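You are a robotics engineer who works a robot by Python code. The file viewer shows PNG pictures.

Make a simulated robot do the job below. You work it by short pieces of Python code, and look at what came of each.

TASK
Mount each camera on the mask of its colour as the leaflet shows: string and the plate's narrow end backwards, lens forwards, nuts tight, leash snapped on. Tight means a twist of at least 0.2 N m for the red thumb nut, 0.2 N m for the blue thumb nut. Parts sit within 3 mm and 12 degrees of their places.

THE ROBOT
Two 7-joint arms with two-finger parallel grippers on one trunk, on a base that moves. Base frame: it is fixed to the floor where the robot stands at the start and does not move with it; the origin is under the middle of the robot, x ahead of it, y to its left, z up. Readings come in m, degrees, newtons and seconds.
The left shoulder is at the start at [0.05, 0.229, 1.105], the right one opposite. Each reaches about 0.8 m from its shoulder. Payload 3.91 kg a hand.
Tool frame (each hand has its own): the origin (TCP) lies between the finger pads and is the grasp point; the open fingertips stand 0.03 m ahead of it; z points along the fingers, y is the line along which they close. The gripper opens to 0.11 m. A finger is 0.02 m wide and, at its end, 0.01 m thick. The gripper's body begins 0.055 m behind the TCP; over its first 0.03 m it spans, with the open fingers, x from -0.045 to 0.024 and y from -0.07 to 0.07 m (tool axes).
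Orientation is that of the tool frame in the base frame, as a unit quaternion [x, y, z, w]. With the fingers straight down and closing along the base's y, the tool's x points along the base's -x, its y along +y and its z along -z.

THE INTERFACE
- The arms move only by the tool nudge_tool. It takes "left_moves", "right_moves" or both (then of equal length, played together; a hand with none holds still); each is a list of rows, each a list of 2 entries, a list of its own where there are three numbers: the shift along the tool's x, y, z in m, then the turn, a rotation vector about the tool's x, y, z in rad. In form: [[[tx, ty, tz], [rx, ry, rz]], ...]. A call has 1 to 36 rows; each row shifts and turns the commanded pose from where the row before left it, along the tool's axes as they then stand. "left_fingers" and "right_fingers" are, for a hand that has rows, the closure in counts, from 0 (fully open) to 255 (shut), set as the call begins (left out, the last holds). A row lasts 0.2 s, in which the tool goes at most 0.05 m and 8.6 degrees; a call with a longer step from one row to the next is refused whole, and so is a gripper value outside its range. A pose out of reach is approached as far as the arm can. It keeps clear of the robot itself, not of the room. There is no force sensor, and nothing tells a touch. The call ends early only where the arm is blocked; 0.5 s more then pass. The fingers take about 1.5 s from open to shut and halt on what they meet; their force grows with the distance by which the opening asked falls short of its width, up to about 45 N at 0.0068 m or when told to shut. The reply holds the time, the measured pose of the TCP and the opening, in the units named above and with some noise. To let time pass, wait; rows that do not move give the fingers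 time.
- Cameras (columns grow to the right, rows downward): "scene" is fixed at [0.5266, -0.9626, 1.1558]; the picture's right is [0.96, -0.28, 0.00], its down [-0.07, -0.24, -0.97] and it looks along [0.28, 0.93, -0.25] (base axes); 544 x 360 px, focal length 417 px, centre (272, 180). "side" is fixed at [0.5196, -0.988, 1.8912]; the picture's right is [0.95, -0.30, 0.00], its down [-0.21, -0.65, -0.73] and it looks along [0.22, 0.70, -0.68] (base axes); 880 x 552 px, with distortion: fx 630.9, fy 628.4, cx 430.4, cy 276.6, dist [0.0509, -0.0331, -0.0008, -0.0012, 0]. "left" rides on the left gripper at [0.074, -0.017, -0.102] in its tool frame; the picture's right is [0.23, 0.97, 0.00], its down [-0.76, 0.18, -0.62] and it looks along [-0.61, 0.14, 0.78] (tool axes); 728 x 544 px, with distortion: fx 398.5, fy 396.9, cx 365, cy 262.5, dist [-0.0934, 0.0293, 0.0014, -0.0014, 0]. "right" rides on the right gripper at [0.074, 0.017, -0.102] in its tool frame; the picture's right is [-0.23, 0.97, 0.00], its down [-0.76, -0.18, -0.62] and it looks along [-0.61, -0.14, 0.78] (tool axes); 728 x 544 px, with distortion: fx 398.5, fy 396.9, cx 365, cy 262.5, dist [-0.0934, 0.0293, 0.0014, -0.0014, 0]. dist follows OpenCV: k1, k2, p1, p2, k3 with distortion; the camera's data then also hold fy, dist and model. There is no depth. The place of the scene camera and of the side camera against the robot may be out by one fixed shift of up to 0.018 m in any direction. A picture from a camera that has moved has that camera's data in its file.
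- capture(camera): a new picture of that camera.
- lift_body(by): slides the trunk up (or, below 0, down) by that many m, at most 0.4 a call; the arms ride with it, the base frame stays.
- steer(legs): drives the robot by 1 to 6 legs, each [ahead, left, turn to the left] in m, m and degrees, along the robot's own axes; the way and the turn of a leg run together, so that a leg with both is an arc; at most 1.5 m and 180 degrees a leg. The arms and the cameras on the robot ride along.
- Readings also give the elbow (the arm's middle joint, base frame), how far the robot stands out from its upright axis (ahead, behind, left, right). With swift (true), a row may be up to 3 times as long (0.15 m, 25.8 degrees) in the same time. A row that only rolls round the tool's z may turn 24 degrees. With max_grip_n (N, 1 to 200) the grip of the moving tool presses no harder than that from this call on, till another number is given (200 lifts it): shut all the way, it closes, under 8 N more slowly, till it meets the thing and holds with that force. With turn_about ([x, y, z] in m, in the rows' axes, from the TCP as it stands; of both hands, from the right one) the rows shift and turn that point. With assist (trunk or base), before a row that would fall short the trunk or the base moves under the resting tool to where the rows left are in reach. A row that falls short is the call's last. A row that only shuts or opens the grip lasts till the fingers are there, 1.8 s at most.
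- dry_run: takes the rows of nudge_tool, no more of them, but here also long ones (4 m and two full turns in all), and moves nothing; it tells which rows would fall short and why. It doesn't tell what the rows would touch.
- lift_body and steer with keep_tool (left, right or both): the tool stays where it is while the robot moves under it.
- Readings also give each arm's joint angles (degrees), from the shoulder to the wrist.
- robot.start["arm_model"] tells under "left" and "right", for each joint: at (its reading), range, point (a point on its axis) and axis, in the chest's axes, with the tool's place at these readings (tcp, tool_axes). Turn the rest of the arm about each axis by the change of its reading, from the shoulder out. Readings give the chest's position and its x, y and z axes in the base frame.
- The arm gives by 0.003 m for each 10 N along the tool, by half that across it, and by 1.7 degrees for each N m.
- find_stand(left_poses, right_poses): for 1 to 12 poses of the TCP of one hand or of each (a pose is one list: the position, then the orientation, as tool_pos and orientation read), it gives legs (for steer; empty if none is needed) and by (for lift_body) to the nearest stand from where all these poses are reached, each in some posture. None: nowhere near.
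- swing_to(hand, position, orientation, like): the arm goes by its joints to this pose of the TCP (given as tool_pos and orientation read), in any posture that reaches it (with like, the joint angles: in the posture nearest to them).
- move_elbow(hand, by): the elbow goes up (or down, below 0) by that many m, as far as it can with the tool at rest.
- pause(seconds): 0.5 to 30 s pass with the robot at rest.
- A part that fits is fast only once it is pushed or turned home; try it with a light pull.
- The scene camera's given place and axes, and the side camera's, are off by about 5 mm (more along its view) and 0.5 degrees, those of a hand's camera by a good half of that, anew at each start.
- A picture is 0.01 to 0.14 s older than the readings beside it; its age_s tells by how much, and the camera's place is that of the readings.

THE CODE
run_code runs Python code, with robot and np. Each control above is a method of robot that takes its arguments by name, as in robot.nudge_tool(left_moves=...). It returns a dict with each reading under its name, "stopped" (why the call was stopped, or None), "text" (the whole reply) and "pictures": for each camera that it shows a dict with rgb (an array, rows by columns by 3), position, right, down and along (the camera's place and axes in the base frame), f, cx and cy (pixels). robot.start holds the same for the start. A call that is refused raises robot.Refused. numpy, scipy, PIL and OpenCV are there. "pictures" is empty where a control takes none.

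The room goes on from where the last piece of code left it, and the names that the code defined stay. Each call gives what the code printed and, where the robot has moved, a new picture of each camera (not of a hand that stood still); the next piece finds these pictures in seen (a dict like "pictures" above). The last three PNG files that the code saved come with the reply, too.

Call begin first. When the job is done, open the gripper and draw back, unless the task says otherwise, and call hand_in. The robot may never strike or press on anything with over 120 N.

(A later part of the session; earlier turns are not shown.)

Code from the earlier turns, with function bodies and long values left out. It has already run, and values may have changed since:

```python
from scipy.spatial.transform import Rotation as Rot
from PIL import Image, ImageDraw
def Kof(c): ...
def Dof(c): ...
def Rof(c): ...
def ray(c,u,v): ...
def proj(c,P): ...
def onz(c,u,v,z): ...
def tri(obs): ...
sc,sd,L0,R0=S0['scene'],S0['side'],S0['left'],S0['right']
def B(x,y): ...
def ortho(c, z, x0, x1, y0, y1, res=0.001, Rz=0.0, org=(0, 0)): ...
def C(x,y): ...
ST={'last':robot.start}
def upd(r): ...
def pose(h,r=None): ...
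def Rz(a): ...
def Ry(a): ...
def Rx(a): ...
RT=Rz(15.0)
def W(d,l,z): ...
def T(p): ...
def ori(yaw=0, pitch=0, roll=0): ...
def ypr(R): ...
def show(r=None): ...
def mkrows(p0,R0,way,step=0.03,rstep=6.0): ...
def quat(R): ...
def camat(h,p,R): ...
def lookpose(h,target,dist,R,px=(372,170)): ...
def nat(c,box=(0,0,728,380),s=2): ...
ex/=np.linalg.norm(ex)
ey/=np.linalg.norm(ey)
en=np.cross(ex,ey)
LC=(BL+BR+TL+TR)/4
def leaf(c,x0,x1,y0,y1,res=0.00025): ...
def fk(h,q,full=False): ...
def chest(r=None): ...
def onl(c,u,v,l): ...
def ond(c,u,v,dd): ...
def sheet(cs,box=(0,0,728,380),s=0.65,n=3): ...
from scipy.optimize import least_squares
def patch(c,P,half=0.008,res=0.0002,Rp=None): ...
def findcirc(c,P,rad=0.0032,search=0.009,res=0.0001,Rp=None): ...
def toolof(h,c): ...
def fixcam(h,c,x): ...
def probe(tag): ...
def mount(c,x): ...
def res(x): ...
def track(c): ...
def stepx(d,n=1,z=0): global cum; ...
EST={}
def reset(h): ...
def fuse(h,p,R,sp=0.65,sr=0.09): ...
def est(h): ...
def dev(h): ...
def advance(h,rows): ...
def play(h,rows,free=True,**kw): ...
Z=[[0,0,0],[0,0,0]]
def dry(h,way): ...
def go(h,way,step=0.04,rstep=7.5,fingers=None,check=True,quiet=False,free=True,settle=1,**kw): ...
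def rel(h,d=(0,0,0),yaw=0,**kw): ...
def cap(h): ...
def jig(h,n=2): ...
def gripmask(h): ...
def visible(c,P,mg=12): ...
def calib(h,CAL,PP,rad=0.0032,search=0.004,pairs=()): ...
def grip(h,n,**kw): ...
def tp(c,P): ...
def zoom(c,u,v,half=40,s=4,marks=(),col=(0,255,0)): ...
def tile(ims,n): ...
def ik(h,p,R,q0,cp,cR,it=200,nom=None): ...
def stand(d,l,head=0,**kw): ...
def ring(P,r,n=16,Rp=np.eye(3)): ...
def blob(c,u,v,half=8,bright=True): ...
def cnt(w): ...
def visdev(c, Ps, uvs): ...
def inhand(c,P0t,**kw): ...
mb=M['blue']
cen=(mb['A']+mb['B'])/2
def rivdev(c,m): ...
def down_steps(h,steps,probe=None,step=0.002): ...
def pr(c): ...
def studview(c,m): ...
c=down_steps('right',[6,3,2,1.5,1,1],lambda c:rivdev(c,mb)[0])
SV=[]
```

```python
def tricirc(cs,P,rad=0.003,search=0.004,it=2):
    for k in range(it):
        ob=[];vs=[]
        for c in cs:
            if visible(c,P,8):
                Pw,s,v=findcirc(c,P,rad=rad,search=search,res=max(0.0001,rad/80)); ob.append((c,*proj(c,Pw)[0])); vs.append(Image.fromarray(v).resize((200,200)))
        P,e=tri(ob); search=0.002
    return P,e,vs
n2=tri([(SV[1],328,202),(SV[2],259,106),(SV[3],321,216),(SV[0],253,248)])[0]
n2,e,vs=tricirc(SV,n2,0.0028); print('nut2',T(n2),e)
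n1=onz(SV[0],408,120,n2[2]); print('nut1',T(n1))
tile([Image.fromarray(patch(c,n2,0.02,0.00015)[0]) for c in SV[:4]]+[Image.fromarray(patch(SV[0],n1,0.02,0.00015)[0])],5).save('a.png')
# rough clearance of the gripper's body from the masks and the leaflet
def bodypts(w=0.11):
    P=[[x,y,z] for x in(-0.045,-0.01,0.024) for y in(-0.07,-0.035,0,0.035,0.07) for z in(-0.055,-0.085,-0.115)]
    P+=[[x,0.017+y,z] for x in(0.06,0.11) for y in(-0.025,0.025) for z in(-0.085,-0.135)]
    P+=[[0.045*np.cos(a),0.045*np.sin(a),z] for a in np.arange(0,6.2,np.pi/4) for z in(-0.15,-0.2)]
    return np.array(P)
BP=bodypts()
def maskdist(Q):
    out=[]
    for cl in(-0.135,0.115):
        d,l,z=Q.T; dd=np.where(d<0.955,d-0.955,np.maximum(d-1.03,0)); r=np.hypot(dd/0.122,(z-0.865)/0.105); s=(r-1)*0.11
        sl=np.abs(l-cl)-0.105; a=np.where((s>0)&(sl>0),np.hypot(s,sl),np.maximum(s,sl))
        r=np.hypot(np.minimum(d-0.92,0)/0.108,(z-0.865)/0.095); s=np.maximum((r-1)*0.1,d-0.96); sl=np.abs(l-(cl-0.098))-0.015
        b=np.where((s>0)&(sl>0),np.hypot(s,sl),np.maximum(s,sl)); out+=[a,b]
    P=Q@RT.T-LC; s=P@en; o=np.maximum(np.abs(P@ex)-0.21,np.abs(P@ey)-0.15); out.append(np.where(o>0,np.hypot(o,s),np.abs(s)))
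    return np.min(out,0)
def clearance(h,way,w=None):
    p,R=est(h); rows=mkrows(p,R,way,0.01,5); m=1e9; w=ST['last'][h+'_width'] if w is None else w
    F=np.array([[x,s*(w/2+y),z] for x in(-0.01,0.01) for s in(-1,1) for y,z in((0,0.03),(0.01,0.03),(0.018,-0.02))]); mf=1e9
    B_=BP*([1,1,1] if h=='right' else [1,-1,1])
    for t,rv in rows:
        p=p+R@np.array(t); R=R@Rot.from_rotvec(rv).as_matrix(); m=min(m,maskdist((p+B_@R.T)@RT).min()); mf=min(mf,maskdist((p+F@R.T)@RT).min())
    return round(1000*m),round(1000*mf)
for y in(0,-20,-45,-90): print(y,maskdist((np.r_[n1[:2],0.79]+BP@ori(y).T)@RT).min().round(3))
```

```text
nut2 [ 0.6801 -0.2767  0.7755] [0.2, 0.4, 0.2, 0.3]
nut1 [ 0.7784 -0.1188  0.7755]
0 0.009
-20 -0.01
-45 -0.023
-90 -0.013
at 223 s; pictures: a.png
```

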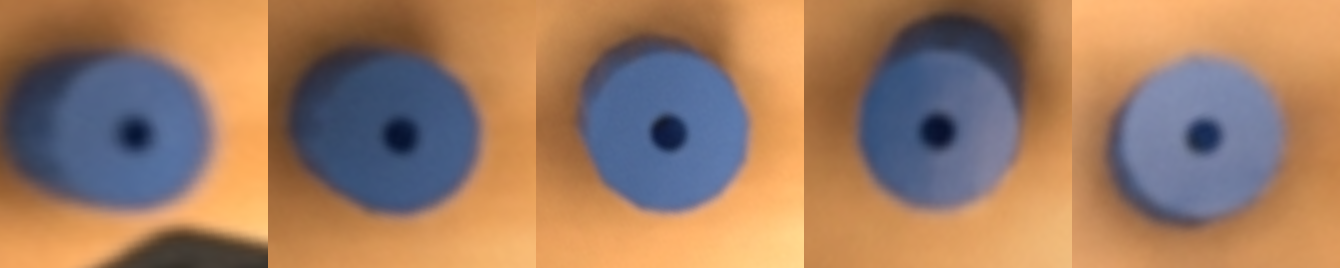

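```python
_go=go
def go(h,way,minclear=8,**kw):
    if isinstance(way,tuple): way=[way]
    if kw.get('check',True):
        cl=clearance(h,way)
        if cl[0]<minclear or cl[1]<-12: print('CLEARANCE',cl); raise RuntimeError('too near')
    return _go(h,way,**kw)
def pick_round(h,P,yaw,ztcp,rad,open_w,force,hover=0.055,R=None):
    R=ori(yaw) if R is None else R
    go(h,(np.r_[P[:2],ztcp]-0.035*R[:,2],R),fingers=cnt(open_w)); c=jig(h,1)
    Pw,s,v1=findcirc(c,P,rad=rad,search=0.005); print('seen',T(Pw),'map',T(P))
    go(h,(np.r_[Pw[:2],ztcp+0.001],R),step=0.01,check=False); c=cap(h)
    Pw2,s,v2=findcirc(c,Pw,rad=rad,search=0.004); print('seen-tcp',(1000*T(Pw2-c['tp'])).round(1))
    go(h,(np.r_[Pw2[:2],ztcp],R),step=0.01,check=False,quiet=True)
    print('w',grip(h,255,max_grip_n=force))
    rel(h,(0,0,6),step=0.003,quiet=True); rel(h,(0,0,30),step=0.015); c=cap(h)
    t,v3=inhand(c,[0,0,ztcp-P[2]],rad=rad,search=0.004); print('in hand',t*1000)
    tile([Image.fromarray(v) for v in(v1,v2,v3)],3).save('a.png'); return t
go('right',(W(0.70,-0.29,0.88),ori(-90)))
tn=pick_round('right',n2,-90,0.793,0.0027,0.042,25)
```

```text
right cmd [ 700.5 -289.7  880. ] [-90.2   -0.09   0.12] dev [0.9 0.6 0. ] [ 0.05 -0.06 -0.1 ] w 0.1097 q [71, 57, -99, 139, -116, 82, -5]
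right cmd [ 680.4 -276.6  827.5] [-90.02  -0.03   0.04] dev [ 0.6  0.3 -0.9] [ 0.04 -0.05 -0.03] w 0.0865 q [63, 53, -104, 136, -128, 78, -1]
seen [ 0.6811 -0.2767  0.7755] map [ 0.6801 -0.2767  0.7755]
right cmd [ 680.9 -276.6  793.9] [-90.01  -0.     0.  ] dev [-1.1  0.2 -0.5] [ 0.   -0.   -0.04] w 0.0413 q [59, 51, -106, 131, -132, 75, -2]
seen-tcp [  0.5   0.2 -18.4]
w 0.0237
right cmd [ 681.3 -276.4  828.7] [-89.89   0.04  -0.03] dev [ 0.5 -0.1 -0.9] [-0.09  0.15  0.26] w 0.0237 q [63, 52, -104, 135, -127, 78, -2]
in hand [ 0.125   0.075  17.5186]
at 232 s; pictures: scene, right, side, a.png
```

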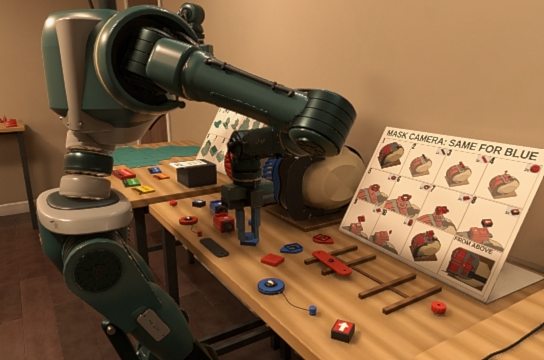

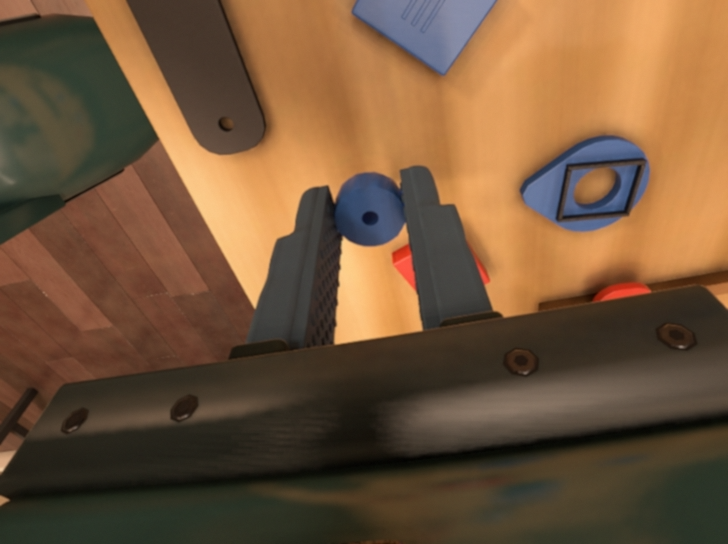

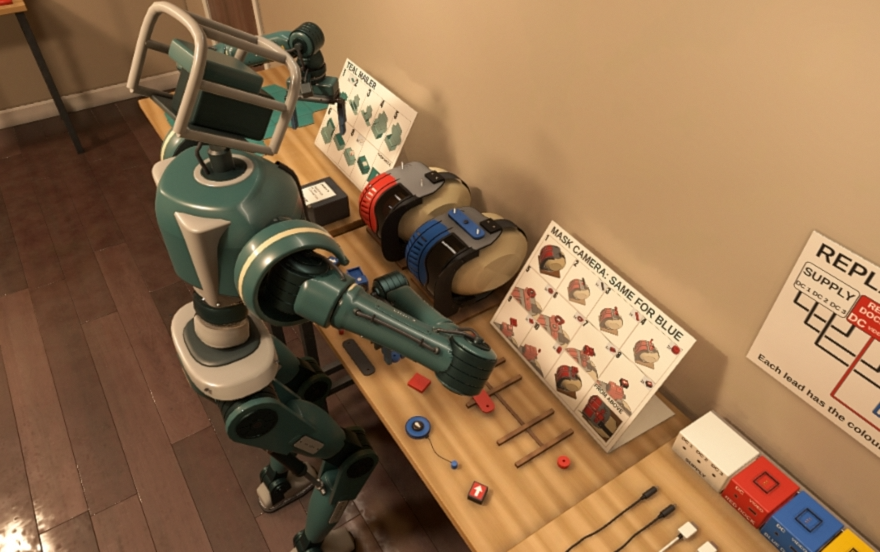

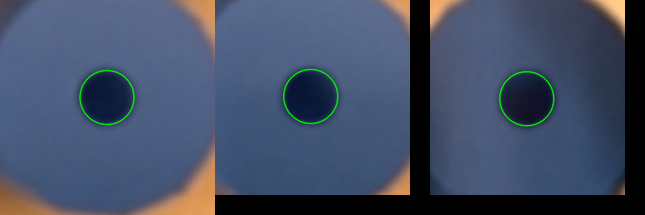

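```python
S=mb['B']; Y0=10
go('right',[(W(0.70,-0.29,0.95),ori(-80)),(W(0.78,-0.27,1.06),ori(-60)),(S+[0,0,0.07],ori(Y0))])
go('right',(S+W(0.02,0,0.038),ori(Y0)),step=0.015)
c=jig('right',1); studview(c,mb)
```

```text
right cmd [ 967.6 -183.8 1056.2] [ 9.96 -0.17 -0.29] dev [-0.  -0.  -0.2] [-0.02  0.01 -0.  ] w 0.0237 q [92, 19, -83, 73, -90, 98, -136]
right cmd [ 987.6 -182.8 1025.8] [9.91 0.18 0.02] dev [-0.5  0.9 -0.6] [ 0.05 -0.17 -0.09] w 0.0237 q [90, 16, -84, 67, -92, 95, -139]
rivets seen-mapped [[-2.95, 1.39], [7.52, 3.09]]
at 239 s; pictures: scene, right, side, a.png
```

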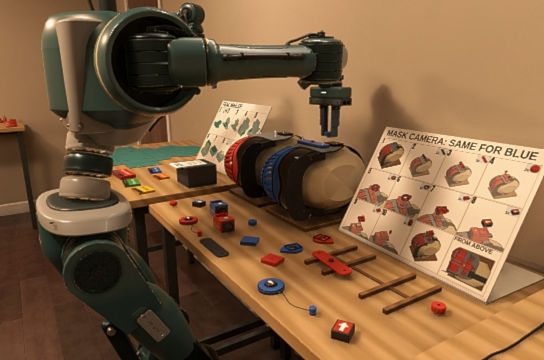

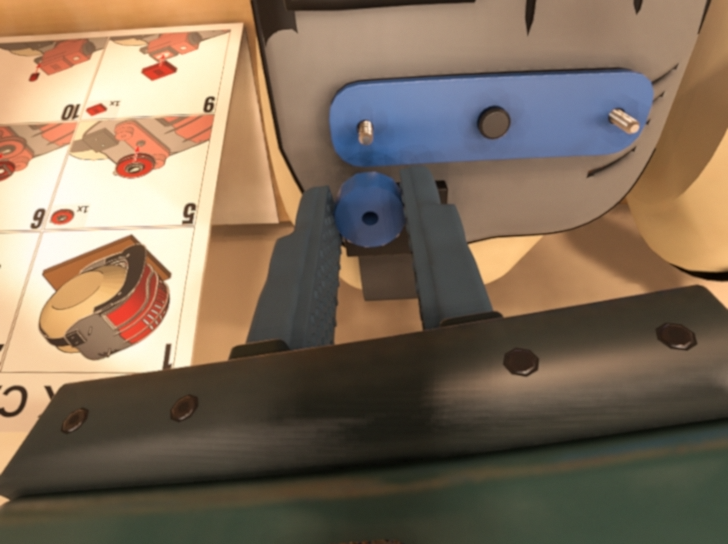

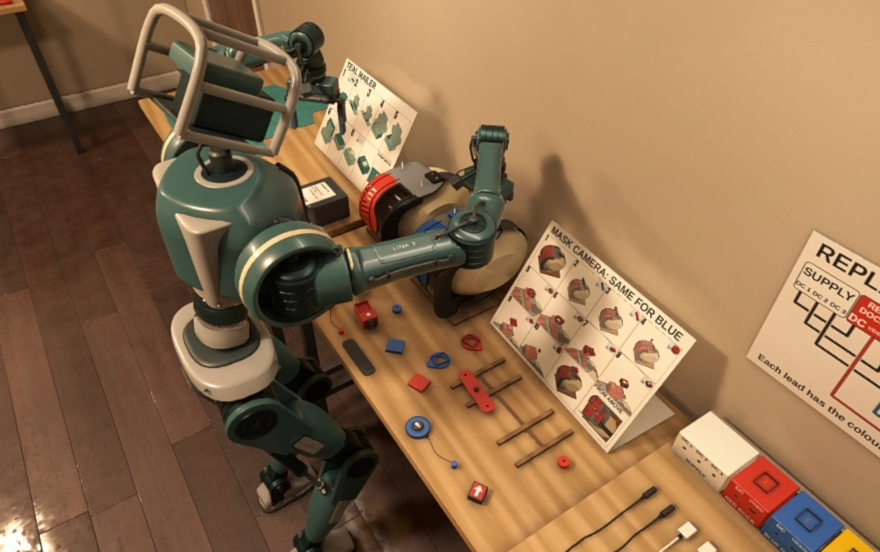

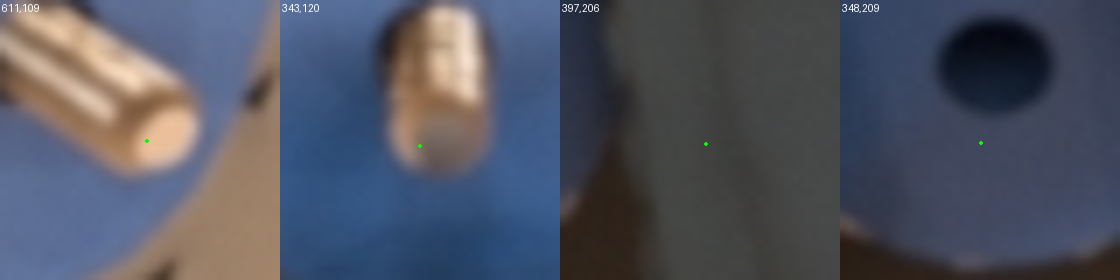

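```python
def sync(h,c,Ps,uvs,wz=1.0):
    def f(x):
        d=dict(c); d['position']=c['position']+x; return np.r_[(proj(d,Ps)-np.array(uvs)).ravel()/0.4,x[2]/0.0005*wz]
    s=least_squares(f,np.zeros(3),x_scale=0.001); x=s.x
    EST[h]['p']=EST[h]['p']+x+(c['tp']-EST[h]['p']); EST[h]['v']=0.15**2; c['tp']=c['tp']+x; c['position']=c['position']+x
    print('sync',(1000*T(x)).round(2),'res px',(s.fun[:-1]*0.4).round(1)); return x
sync('right',c,[mb['B'],mb['A']],[(365.8,140.2),(634.1,128.4)])
Pg,s_,v=findcirc(c,np.r_[cen[:2],0.980],rad=0.0058,search=0.003); print('peg',T(Pg)); Image.fromarray(v).save('a.png'); mb['peg']=Pg
go('right',(S+W(0,0,0.0365),ori(Y0)),step=0.01,free=False,check=False)
def pegdev(c,m=None):
    m=m or mb
    if not visible(c,m['peg'],16): return None
    return (1000*T(findcirc(c,m['peg'],rad=0.0058,search=0.004,res=0.00015)[0]-m['peg']))[:2].round(2).tolist()
EST['right']['free']=True; c=cap('right'); print(pegdev(c))
c=down_steps('right',[2,1.5,1.5,1.5,1.5],pegdev)
```

```text
sync [-0.04 -1.14  0.16] res px [-0.1 -0.1  0.1  0.1]
peg [ 0.9664 -0.1367  0.98  ]
right cmd [ 968.1 -183.8 1024.9] [10. -0.  0.] dev [0.1 2.2 0.3] [0.35 0.1  0.54] w 0.0237 q [90, 19, -84, 73, -91, 95, -136]
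[1.14, 0.24]
z 1022.9 dev [ 1.6  2.2 -0.7] camdev [ 0.8  1.5 -0.8] rot [0.35 0.21 0.54] w 0.0237 [1.14, 0.31]
z 1021.4 dev [-0.1  0.8  0.6] camdev [2.  1.1 0.7] rot [0.35 0.1  0.54] w 0.0237 [0.43, 0.69]
z 1019.9 dev [-0.1  1.4  0. ] camdev [0.2 0.8 0.1] rot [0.35 0.21 0.54] w 0.0237 [-0.17, 0.09]
z 1018.4 dev [ 0.9  1.4 -0.6] camdev [2.1 0.7 0.8] rot [0.47 0.21 0.54] w 0.0237 [0.73, 0.72]
z 1016.9 dev [0.1 1.3 1. ] camdev [ 0.7 -0.7  1.5] rot [0.24 0.22 0.29] w 0.0237 [0.46, 0.57]
at 242 s; pictures: scene, right, side, a.png
```

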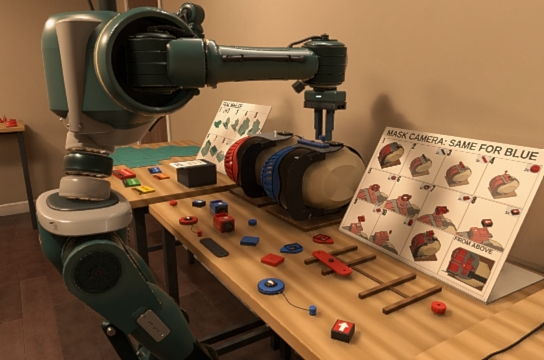

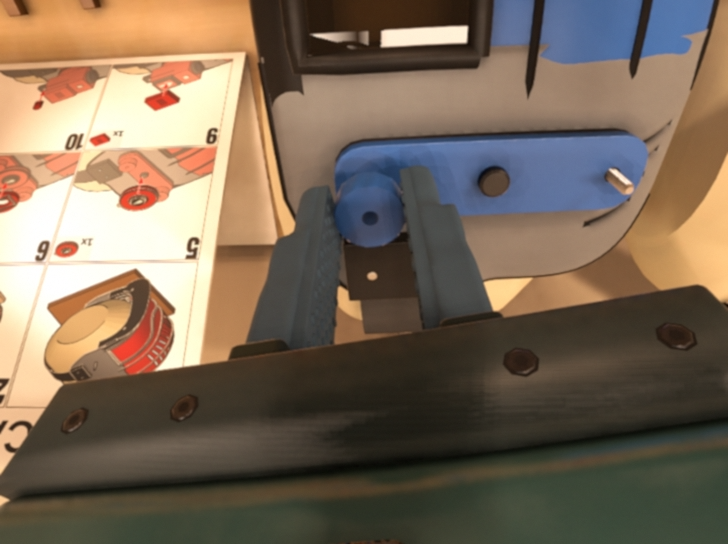

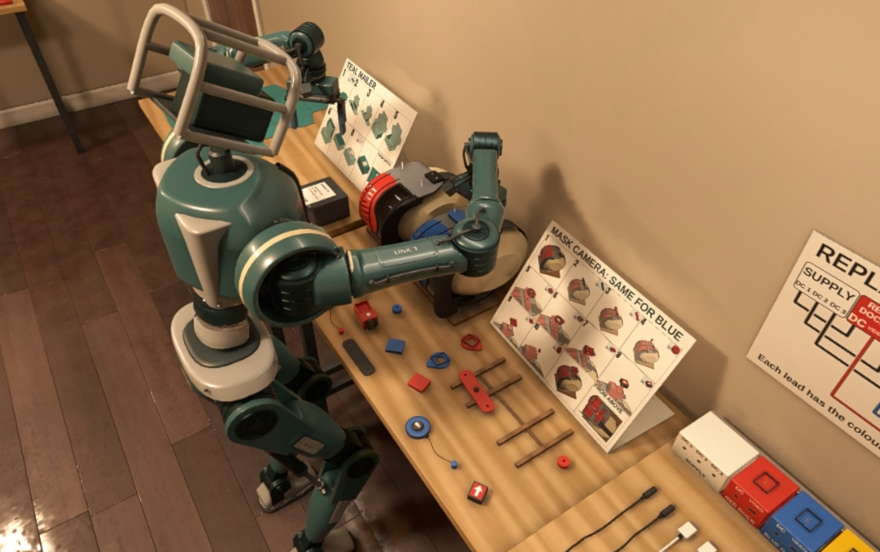

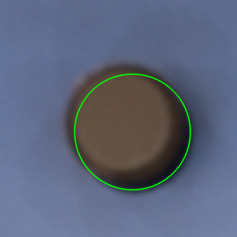

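```python
def lmdev(c,m=None):
    m=m or mb; out=[]
    for k,hf in(('r1',9),('r2',9)):
        P=m[k]; u=proj(c,P)[0]
        if not(12<u[0]<715 and 12<u[1]<330): continue
        b=blob(c,*u,half=hf); b=blob(c,*b,half=hf); px=c['rgb'][int(b[1]),int(b[0])]
        if px[0]>150: out.append((k,(1000*T(onz(c,*b,P[2])-P))[:2].round(2).tolist()))
    return out
print(lmdev(c))
c=down_steps('right',[1,1,1],lmdev)
```

```text
[('r2', [-0.59, -0.39])]
z 1015.9 dev [0.2 1.  0.4] camdev [1.5 0.5 1.4] rot [0.35 0.1  0.54] w 0.0237 [('r2', [-0.55, -0.34])]
z 1014.9 dev [0.2 1.  1.3] camdev [1.5 0.5 2.4] rot [0.35 0.1  0.54] w 0.0237 [('r2', [-1.39, -0.3])]
z 1013.9 dev [-0.2  0.1  0.6] camdev [ 0.1 -0.7  1.5] rot [0.35 0.1  0.54] w 0.0237 [('r2', [-1.42, -0.37])]
at 244 s; pictures: scene, side
```

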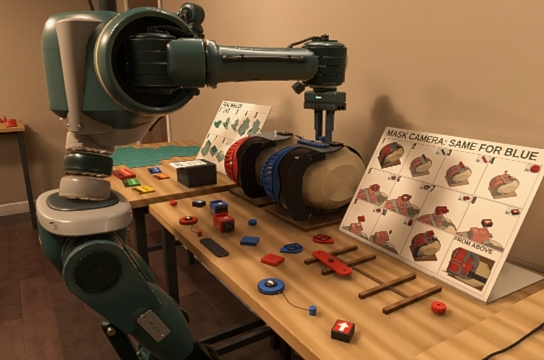

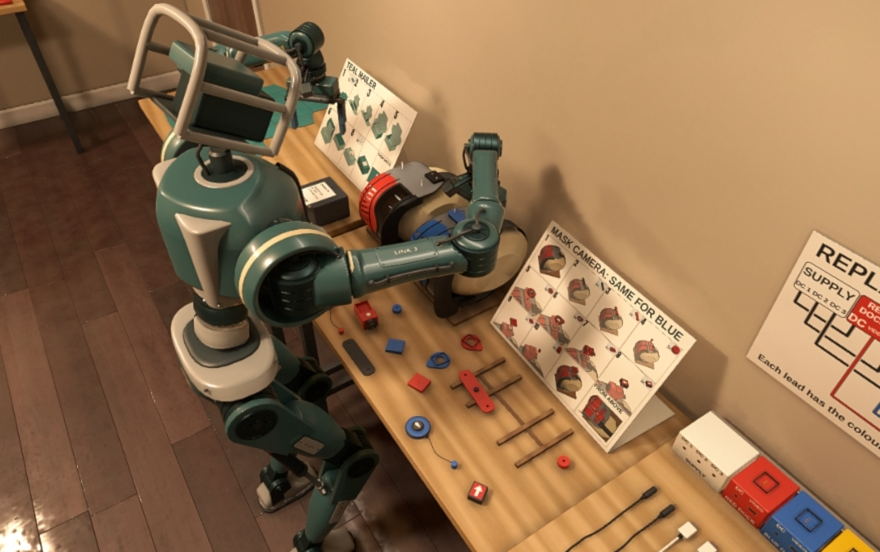

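```python
c=down_steps('right',[1,1,1],lmdev)
t,v3=inhand(c,[0,0,0.0175],rad=0.0027,search=0.004); print('in hand',t*1000)
```

```text
z 1012.9 dev [0.4 2.2 1.3] camdev [-0.4  0.7  2.7] rot [0.35 0.21 0.54] w 0.0237 [('r2', [-1.41, -0.82])]
z 1011.9 dev [0.4 1.3 0.1] camdev [0.3 0.7 0.7] rot [0.36 0.33 0.43] w 0.0237 [('r2', [0.18, -0.61])]
z 1010.9 dev [0.4 1.3 1.1] camdev [0.3 0.7 1.7] rot [0.24 0.22 0.43] w 0.0237 [('r2', [-0.74, -0.6])]
in hand [ 0.25  0.1  17.5 ]
at 245 s; pictures: scene, right, side
```

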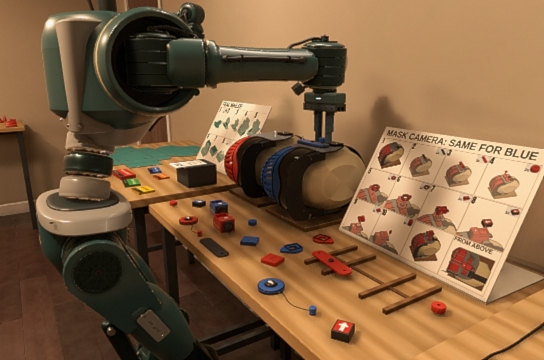

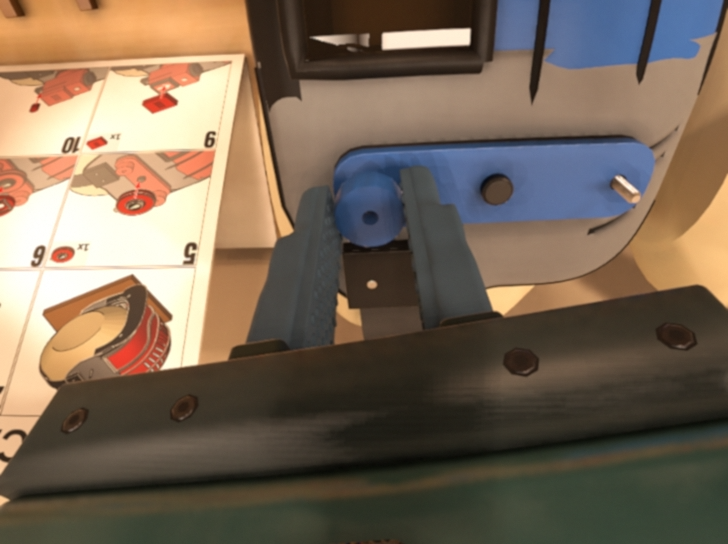

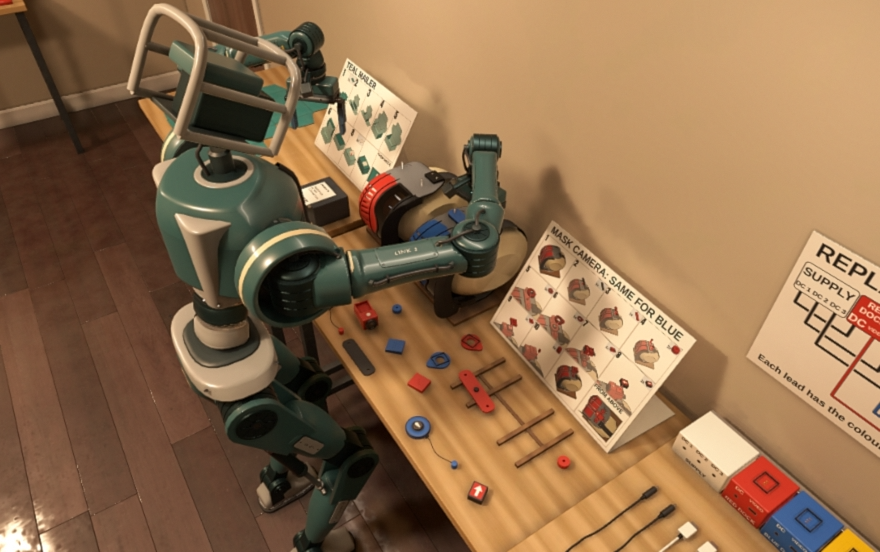

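```python
c=down_steps('right',[1,1],lmdev)
t,v3=inhand(c,[0,0,0.0175],rad=0.0027,search=0.004); print('in hand',t*1000)
```

```text
z 1009.9 dev [0.4 1.3 2.1] camdev [0.3 0.7 2.7] rot [0.25 0.45 0.43] w 0.0237 [('r2', [-1.59, -0.57])]
z 1008.9 dev [0.4 1.3 3.1] camdev [0.3 0.7 3.7] rot [0.25 0.45 0.43] w 0.0237 [('r2', [-2.53, -0.56])]
in hand [ 0.25   0.075 17.5  ]
at 246 s; pictures: scene, side
```

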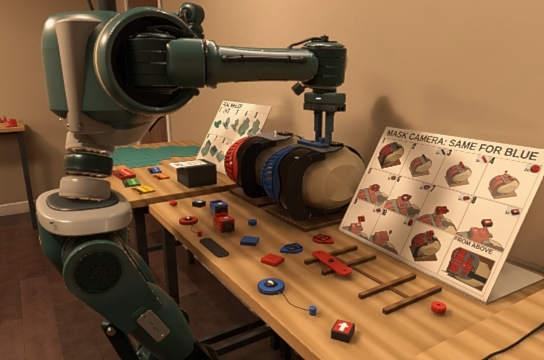

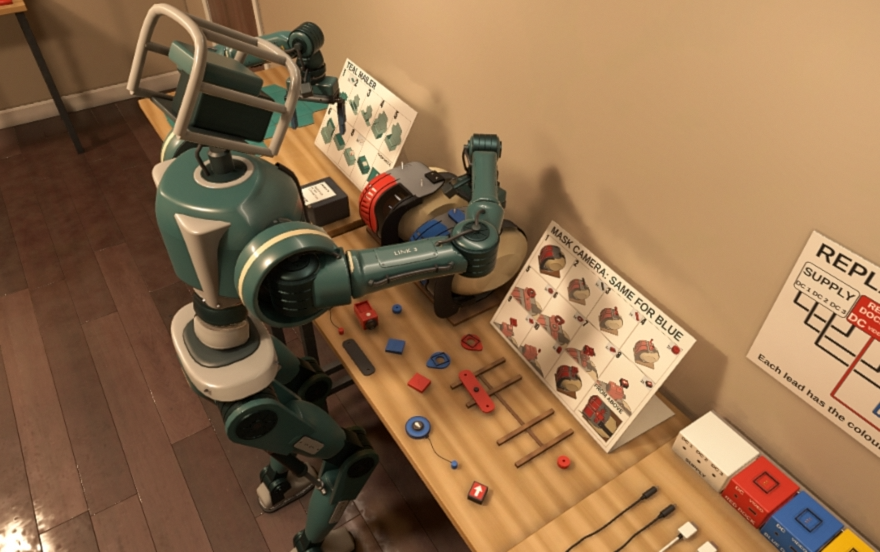

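```python
def spin(h,deg,per=20,dz=0,free=False,**kw):
    n=max(1,int(np.ceil(abs(deg)/per-1e-9))); rows=[[[0,0,0],[0,0,float(np.radians(deg/n))]]]*n
    if dz: rows=[[[0,0,dz/1000],[0,0,0]]]+rows
    r=play(h,rows+[Z],free,**kw)
    if r.get('stopped'): raise RuntimeError('stopped')
    return r
def logturn(h,tag=''):
    f=EST[h]['free']; EST[h]['free']=True; c=cap(h); EST[h]['free']=f; dp,dr=dev(h); pc,Rc=c['rawtool']
    lag=np.degrees(Rot.from_matrix(Rc@EST[h]['R'].T).as_rotvec())
    zz=500*(pc[2]+pose(h)[0][2])
    print(tag,'yaw %.0f q7 %.0f z %.1f'%(ypr(EST[h]['R'])[0],c['q'][6],zz),'dev',((dp+1000*T(pc-EST[h]['p']))/2).round(1),'lag %.2f %.2f'%(dr[2],lag[2]),'tilt',T(lag)[:2].round(2),'w',c['w'])
    c['zz']=zz; c['lag']=(dr[2]+lag[2])/2
    return c
rel('right',(0.3,0.8,1.0),free=False,quiet=True)
TL_=[logturn('right')]
for i in range(9):
    spin('right',30,15); TL_.append(logturn('right'))
tile([zoom(c,370,210,50,2) for c in TL_],5).save('a.png')
```

```text
yaw 10 q7 -136 z 1012.3 dev [0.  0.2 2.4] lag 0.43 0.30 tilt [0.3  0.26] w 0.0237
 yaw -20 q7 -106 z 1013.2 dev [ 0.2 -0.1  3.3] lag 0.41 0.36 tilt [0.31 0.17] w 0.0237
 yaw -50 q7 -76 z 1012.4 dev [0.2 0.4 2.5] lag 0.34 0.34 tilt [0.23 0.38] w 0.0237
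 yaw -80 q7 -46 z 1011.8 dev [-0.2  0.6  1.9] lag 0.32 0.37 tilt [0.37 0.3 ] w 0.0237
 yaw -110 q7 -16 z 1011.7 dev [-0.3  0.3  1.9] lag 0.22 0.23 tilt [0.41 0.02] w 0.0236
 yaw -140 q7 14 z 1012.0 dev [-0.5  0.   2.2] lag 0.54 0.54 tilt [ 0.3  -0.07] w 0.0236
 yaw -170 q7 44 z 1012.0 dev [-0.4  0.1  2.1] lag 0.54 0.39 tilt [0.16 0.01] w 0.0236
 yaw 160 q7 74 z 1012.8 dev [ 0.6 -0.4  2.9] lag 0.19 0.15 tilt [ 0.21 -0.05] w 0.0236
 yaw 130 q7 104 z 1012.2 dev [ 0.4 -0.2  2.3] lag 0.67 0.57 tilt [ 0.14 -0.12] w 0.0236
 yaw 100 q7 134 z 1012.3 dev [-0.   0.1  2.5] lag 0.16 0.21 tilt [ 0.19 -0.08] w 0.0236
at 254 s; pictures: scene, right, side, a.png
```

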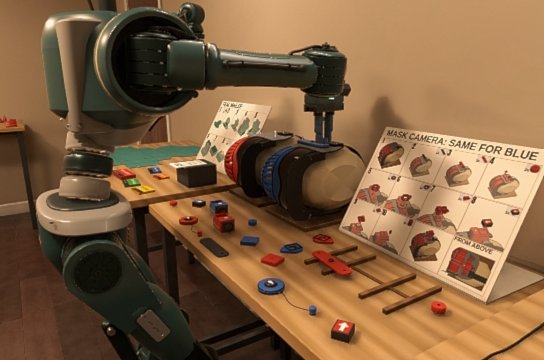

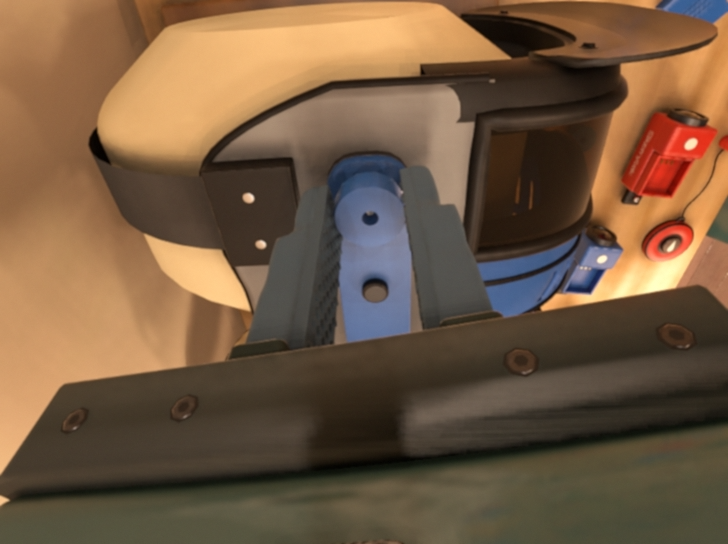

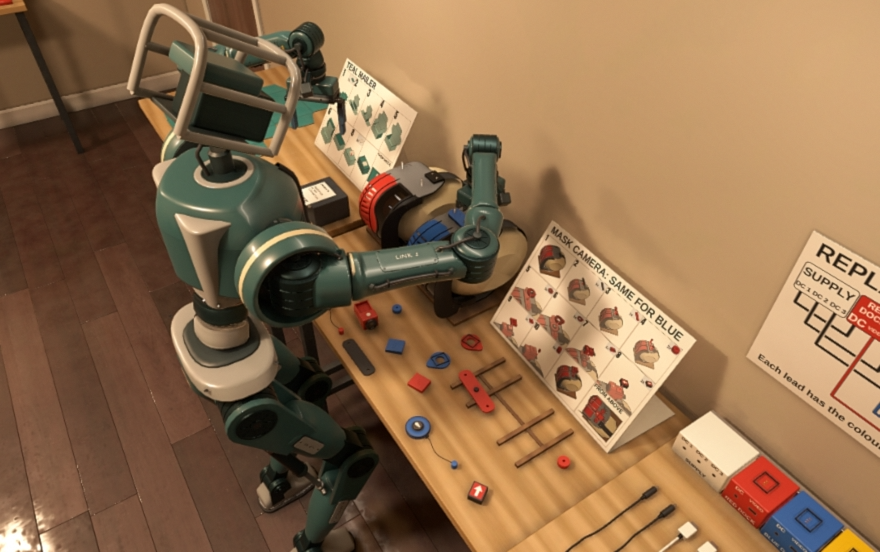

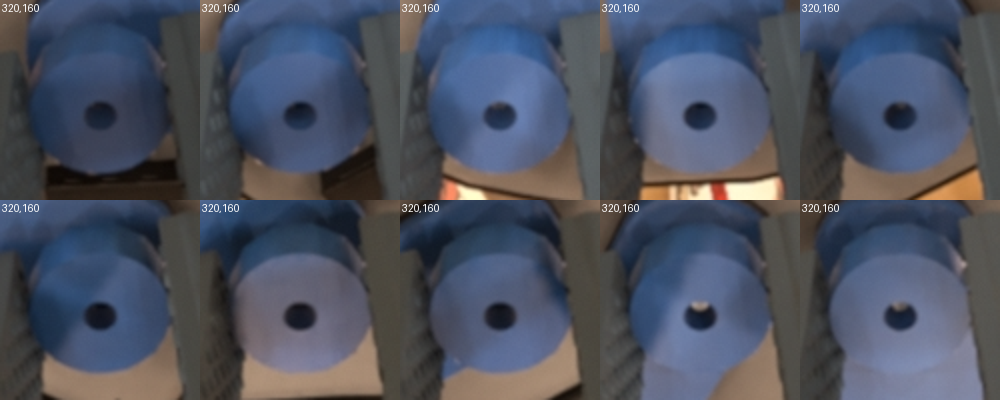

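```python
c0=logturn('right'); print(lmdev(c0))
cs=[c0]
for i in range(3):
    rel('right',(0,0,1.6),free=False,quiet=True); c=logturn('right'); cs.append(c); print(lmdev(c))
tile([zoom(c,370,217,16,8) for c in cs],5).save('a.png')
rel('right',(0,0,-2.4),free=False,quiet=True)
```

```text
yaw 100 q7 134 z 1012.3 dev [-0.   0.1  2.5] lag 0.16 0.21 tilt [ 0.19 -0.08] w 0.0236
[('r1', [-0.22, -0.9]), ('r2', [-0.36, -0.49])]
 yaw 100 q7 134 z 1012.3 dev [-0.   0.1  0.9] lag 0.16 0.20 tilt [ 0.19 -0.1 ] w 0.0236
[('r1', [0.3, 0.31]), ('r2', [0.2, 0.42])]
 yaw 100 q7 134 z 1012.3 dev [-0.   0.2 -0.7] lag 0.16 0.18 tilt [ 0.1  -0.05] w 0.0236
[('r1', [0.87, 1.49]), ('r2', [0.79, 1.31])]
 yaw 100 q7 134 z 1012.1 dev [-0.1  0.2 -2.6] lag 0.16 0.15 tilt [0.08 0.02] w 0.0236
[('r1', [1.46, 2.66]), ('r2', [1.37, 2.2])]
at 256 s; pictures: scene, side, a.png
```

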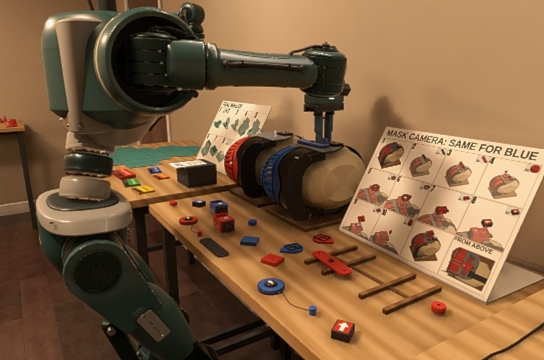

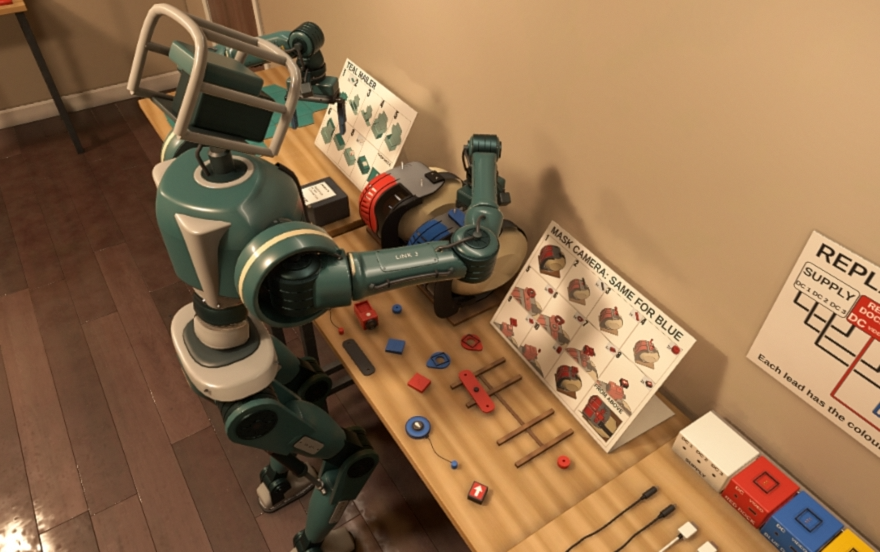

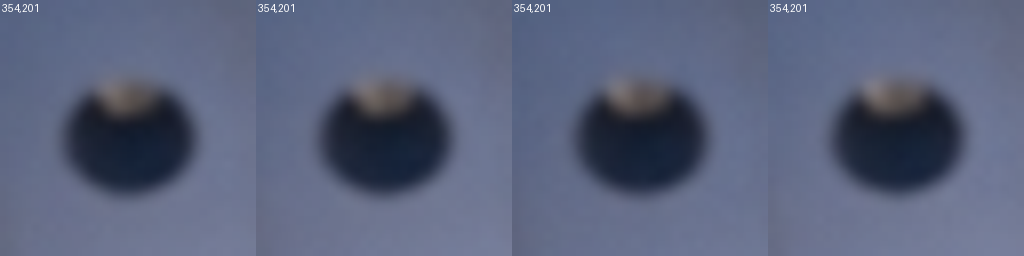

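```python
def nutheight(c,S,m,zguess):
    d=dict(c); Ps=[];uv=[]
    for k in('r1','r2'):
        P=m[k]; u=proj(c,P)[0]
        if not(12<u[0]<715 and 12<u[1]<330): continue
        b=blob(c,*u,half=9); b=blob(c,*b,half=9)
        if c['rgb'][int(b[1]),int(b[0])][0]>150: Ps.append(P); uv.append(b)
    hp=findcirc(c,np.r_[S[:2],zguess],rad=0.0027,search=0.004)[0]; hu=proj(c,hp)[0]
    def f(x):
        d=dict(c); d['position']=c['position']+x[:3]
        return np.r_[(proj(d,Ps+[np.r_[S[:2],x[3]]])-np.array(uv+[hu])).ravel()/0.3,x[:3]/0.002]
    s=least_squares(f,[0,0,0,zguess],x_scale=0.001); return round(1000*s.x[3],2),len(Ps)
print('top z',nutheight(c,S,mb,0.994))
def cycle(h,force,steps=(90,90,90),dz=0.7):
    grip(h,cnt(0.034)); spin(h,-sum(steps),23,dz=dz); w=grip(h,255,max_grip_n=force); out=[logturn(h,'grip')]
    for s_ in steps:
        spin(h,s_,15); out.append(logturn(h))
    return out
o=cycle('right',15,(45,)*6); print('top z',nutheight(o[-1],S,mb,0.994))
tile([zoom(c,370,210,50,2) for c in o],7).save('a.png')
```

```text
top z (np.float64(994.28), 2)
grip yaw 10 q7 -136 z 1013.1 dev [ 1.3 -0.1  1.6] lag 0.29 0.33 tilt [-0.06  0.1 ] w 0.024
 yaw -35 q7 -91 z 1013.9 dev [ 1.  -0.2  2.3] lag 0.30 0.19 tilt [-0.09  0.17] w 0.024
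 yaw -80 q7 -46 z 1013.0 dev [ 0.  -0.6  1.4] lag 0.32 0.27 tilt [-0.14  0.2 ] w 0.024
 yaw -125 q7 -1 z 1012.1 dev [-0.7 -1.   0.5] lag 0.46 0.24 tilt [0.06 0.35] w 0.024
 yaw -170 q7 44 z 1011.8 dev [-0.9  0.3  0.2] lag 0.29 0.31 tilt [-0.    0.63] w 0.024
 yaw 145 q7 89 z 1012.1 dev [-0.4  0.9  0.5] lag 0.66 0.55 tilt [-0.13  0.32] w 0.024
 yaw 100 q7 134 z 1012.6 dev [-0.4  1.4  1.1] lag 0.16 0.15 tilt [0.23 0.31] w 0.024
top z (np.float64(993.13), 2)
at 267 s; pictures: scene, side, a.png
```

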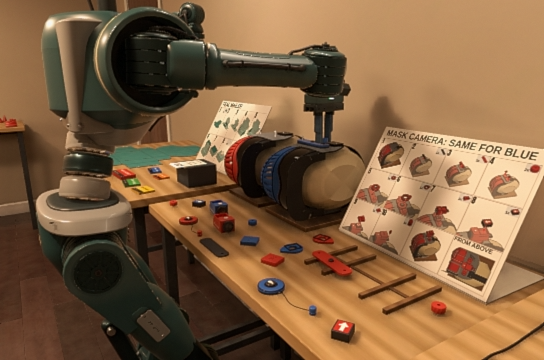

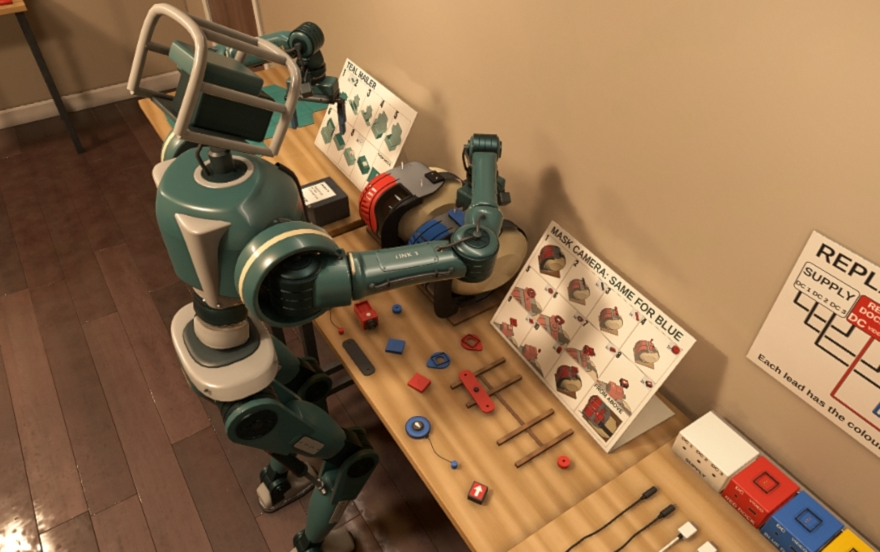

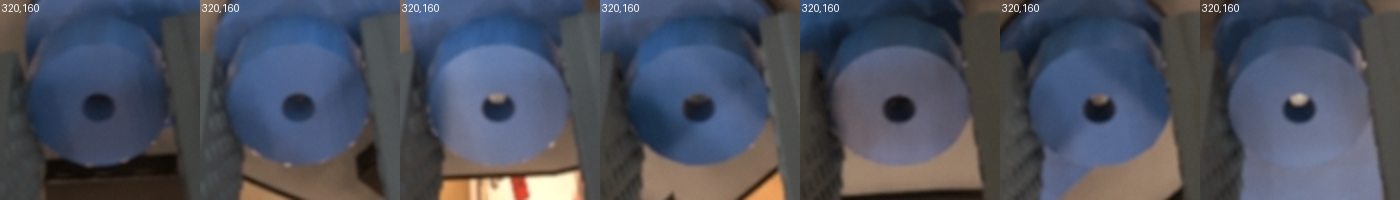

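```python
def cycle(h,force,S,ztop,steps=(45,)*6,back=None):
    grip(h,cnt(0.034)); spin(h,-(back or sum(steps)),23)
    EST[h]['free']=True; c=cap(h); EST[h]['free']=False
    hp=findcirc(c,np.r_[S[:2],ztop],rad=0.0027,search=0.004)[0]; e=1000*T(hp-c['tp']); print('nut-tcp',e.round(1))
    rel(h,(e[0],e[1],e[2]+17.5),free=False,quiet=True)
    w=grip(h,255,max_grip_n=force); out=[logturn(h,'grip')]
    for s_ in steps:
        spin(h,s_,15); out.append(logturn(h))
    return out
o=cycle('right',15,S,0.9932); print('top z',nutheight(o[-1],S,mb,0.993))
tile([zoom(c,370,210,50,2) for c in o],7).save('a.png')
```

```text
nut-tcp [ -1.1  -1.  -18.4]
grip yaw 10 q7 -136 z 1011.1 dev [1.  1.3 0.4] lag 0.43 0.31 tilt [0.15 0.07] w 0.0241
 yaw -35 q7 -90 z 1010.9 dev [0.4 1.2 0.2] lag 0.08 0.06 tilt [ 0.24 -0.02] w 0.0241
 yaw -80 q7 -46 z 1010.3 dev [ 0.8  1.1 -0.4] lag 0.16 0.15 tilt [ 0.38 -0.08] w 0.024
 yaw -125 q7 -1 z 1010.9 dev [0.7 0.8 0.2] lag 0.30 0.01 tilt [0.05 0.02] w 0.024
 yaw -170 q7 44 z 1010.9 dev [0.4 0.7 0.2] lag 0.18 0.12 tilt [ 0.17 -0.13] w 0.024
 yaw 145 q7 89 z 1011.0 dev [0.3 1.5 0.3] lag 0.30 0.09 tilt [ 0.11 -0.04] w 0.024
 yaw 100 q7 134 z 1010.8 dev [0.2 1.8 0.1] lag 0.32 0.25 tilt [ 0.02 -0.09] w 0.024
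top z (np.float64(993.11), 2)
at 278 s; pictures: scene, side, a.png
```

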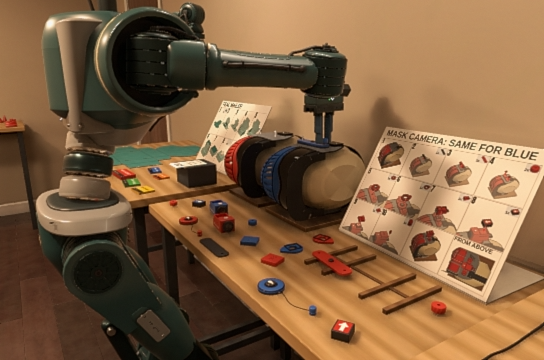

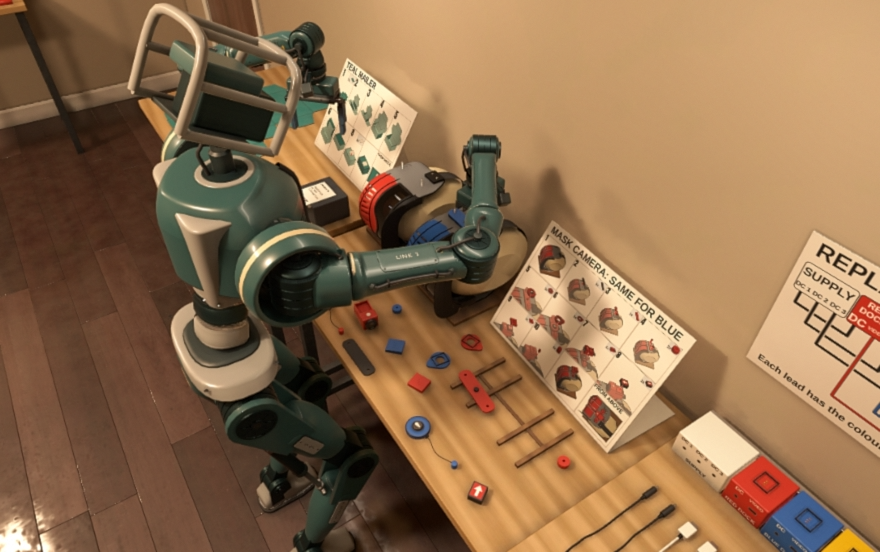

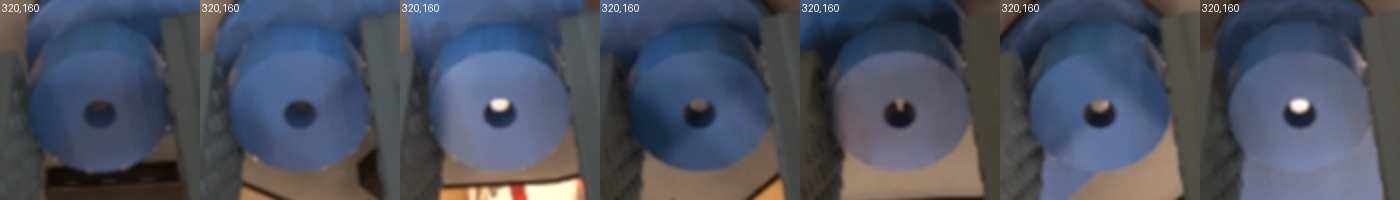

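```python
ends=[TL_[-1],o[-1]]
o1=cycle('right',15,S,0.9927); print('top z',nutheight(o1[-1],S,mb,0.993))
o2=cycle('right',15,S,0.9922); print('top z',nutheight(o2[-1],S,mb,0.993))
ends+=[o1[-1],o2[-1]]
tile([zoom(c,370,210,50,2) for c in o1+o2],7).save('a.png')
tile([zoom(c,370,217,16,8) for c in ends],5).save('b.png')
```

```text
nut-tcp [ -0.5  -0.1 -18. ]
grip yaw 10 q7 -136 z 1011.0 dev [1.  1.6 0.8] lag 0.29 0.19 tilt [-0.04  0.08] w 0.024
 yaw -35 q7 -90 z 1010.8 dev [1.3 1.2 0.6] lag 0.30 0.21 tilt [0.03 0.05] w 0.0241
 yaw -80 q7 -45 z 1011.2 dev [1.4 1.1 1. ] lag 0.07 0.04 tilt [ 0.21 -0.01] w 0.0241
 yaw -125 q7 -0 z 1010.5 dev [1.4 0.9 0.3] lag 0.05 -0.05 tilt [ 0.39 -0.26] w 0.0241
 yaw -170 q7 45 z 1010.9 dev [1.2 1.7 0.7] lag 0.07 0.02 tilt [ 0.12 -0.33] w 0.0241
 yaw 145 q7 89 z 1010.6 dev [1.8 1.1 0.4] lag 0.19 0.04 tilt [0.26 0.1 ] w 0.0241
 yaw 100 q7 135 z 1010.7 dev [1.2 1.7 0.5] lag 0.07 -0.07 tilt [ 0.1 -0.1] w 0.0241
top z (np.float64(992.06), 2)
nut-tcp [  0.3   0.7 -18. ]
grip yaw 10 q7 -136 z 1012.0 dev [ 1.2 -0.   2.3] lag 0.18 0.13 tilt [0.22 0.22] w 0.0242
 yaw -35 q7 -91 z 1011.3 dev [0.6 0.9 1.6] lag 0.30 0.22 tilt [0.14 0.15] w 0.0242
 yaw -80 q7 -45 z 1010.8 dev [1.  0.5 1.1] lag 0.16 0.06 tilt [0.21 0.03] w 0.0242
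 yaw -125 q7 -0 z 1011.4 dev [1.6 0.4 1.7] lag 0.21 -0.03 tilt [0.36 0.06] w 0.0242
 yaw -170 q7 45 z 1009.9 dev [1.5 0.7 0.2] lag 0.07 -0.05 tilt [ 0.31 -0.3 ] w 0.0242
 yaw 145 q7 89 z 1010.7 dev [0.9 0.6 1. ] lag 0.19 0.07 tilt [0.24 0.07] w 0.0242
 yaw 100 q7 134 z 1010.4 dev [1.1 0.7 0.7] lag 0.07 0.01 tilt [-0.01  0.07] w 0.0242
top z (np.float64(991.43), 2)
at 300 s; pictures: scene, side, a.png, b.png
```

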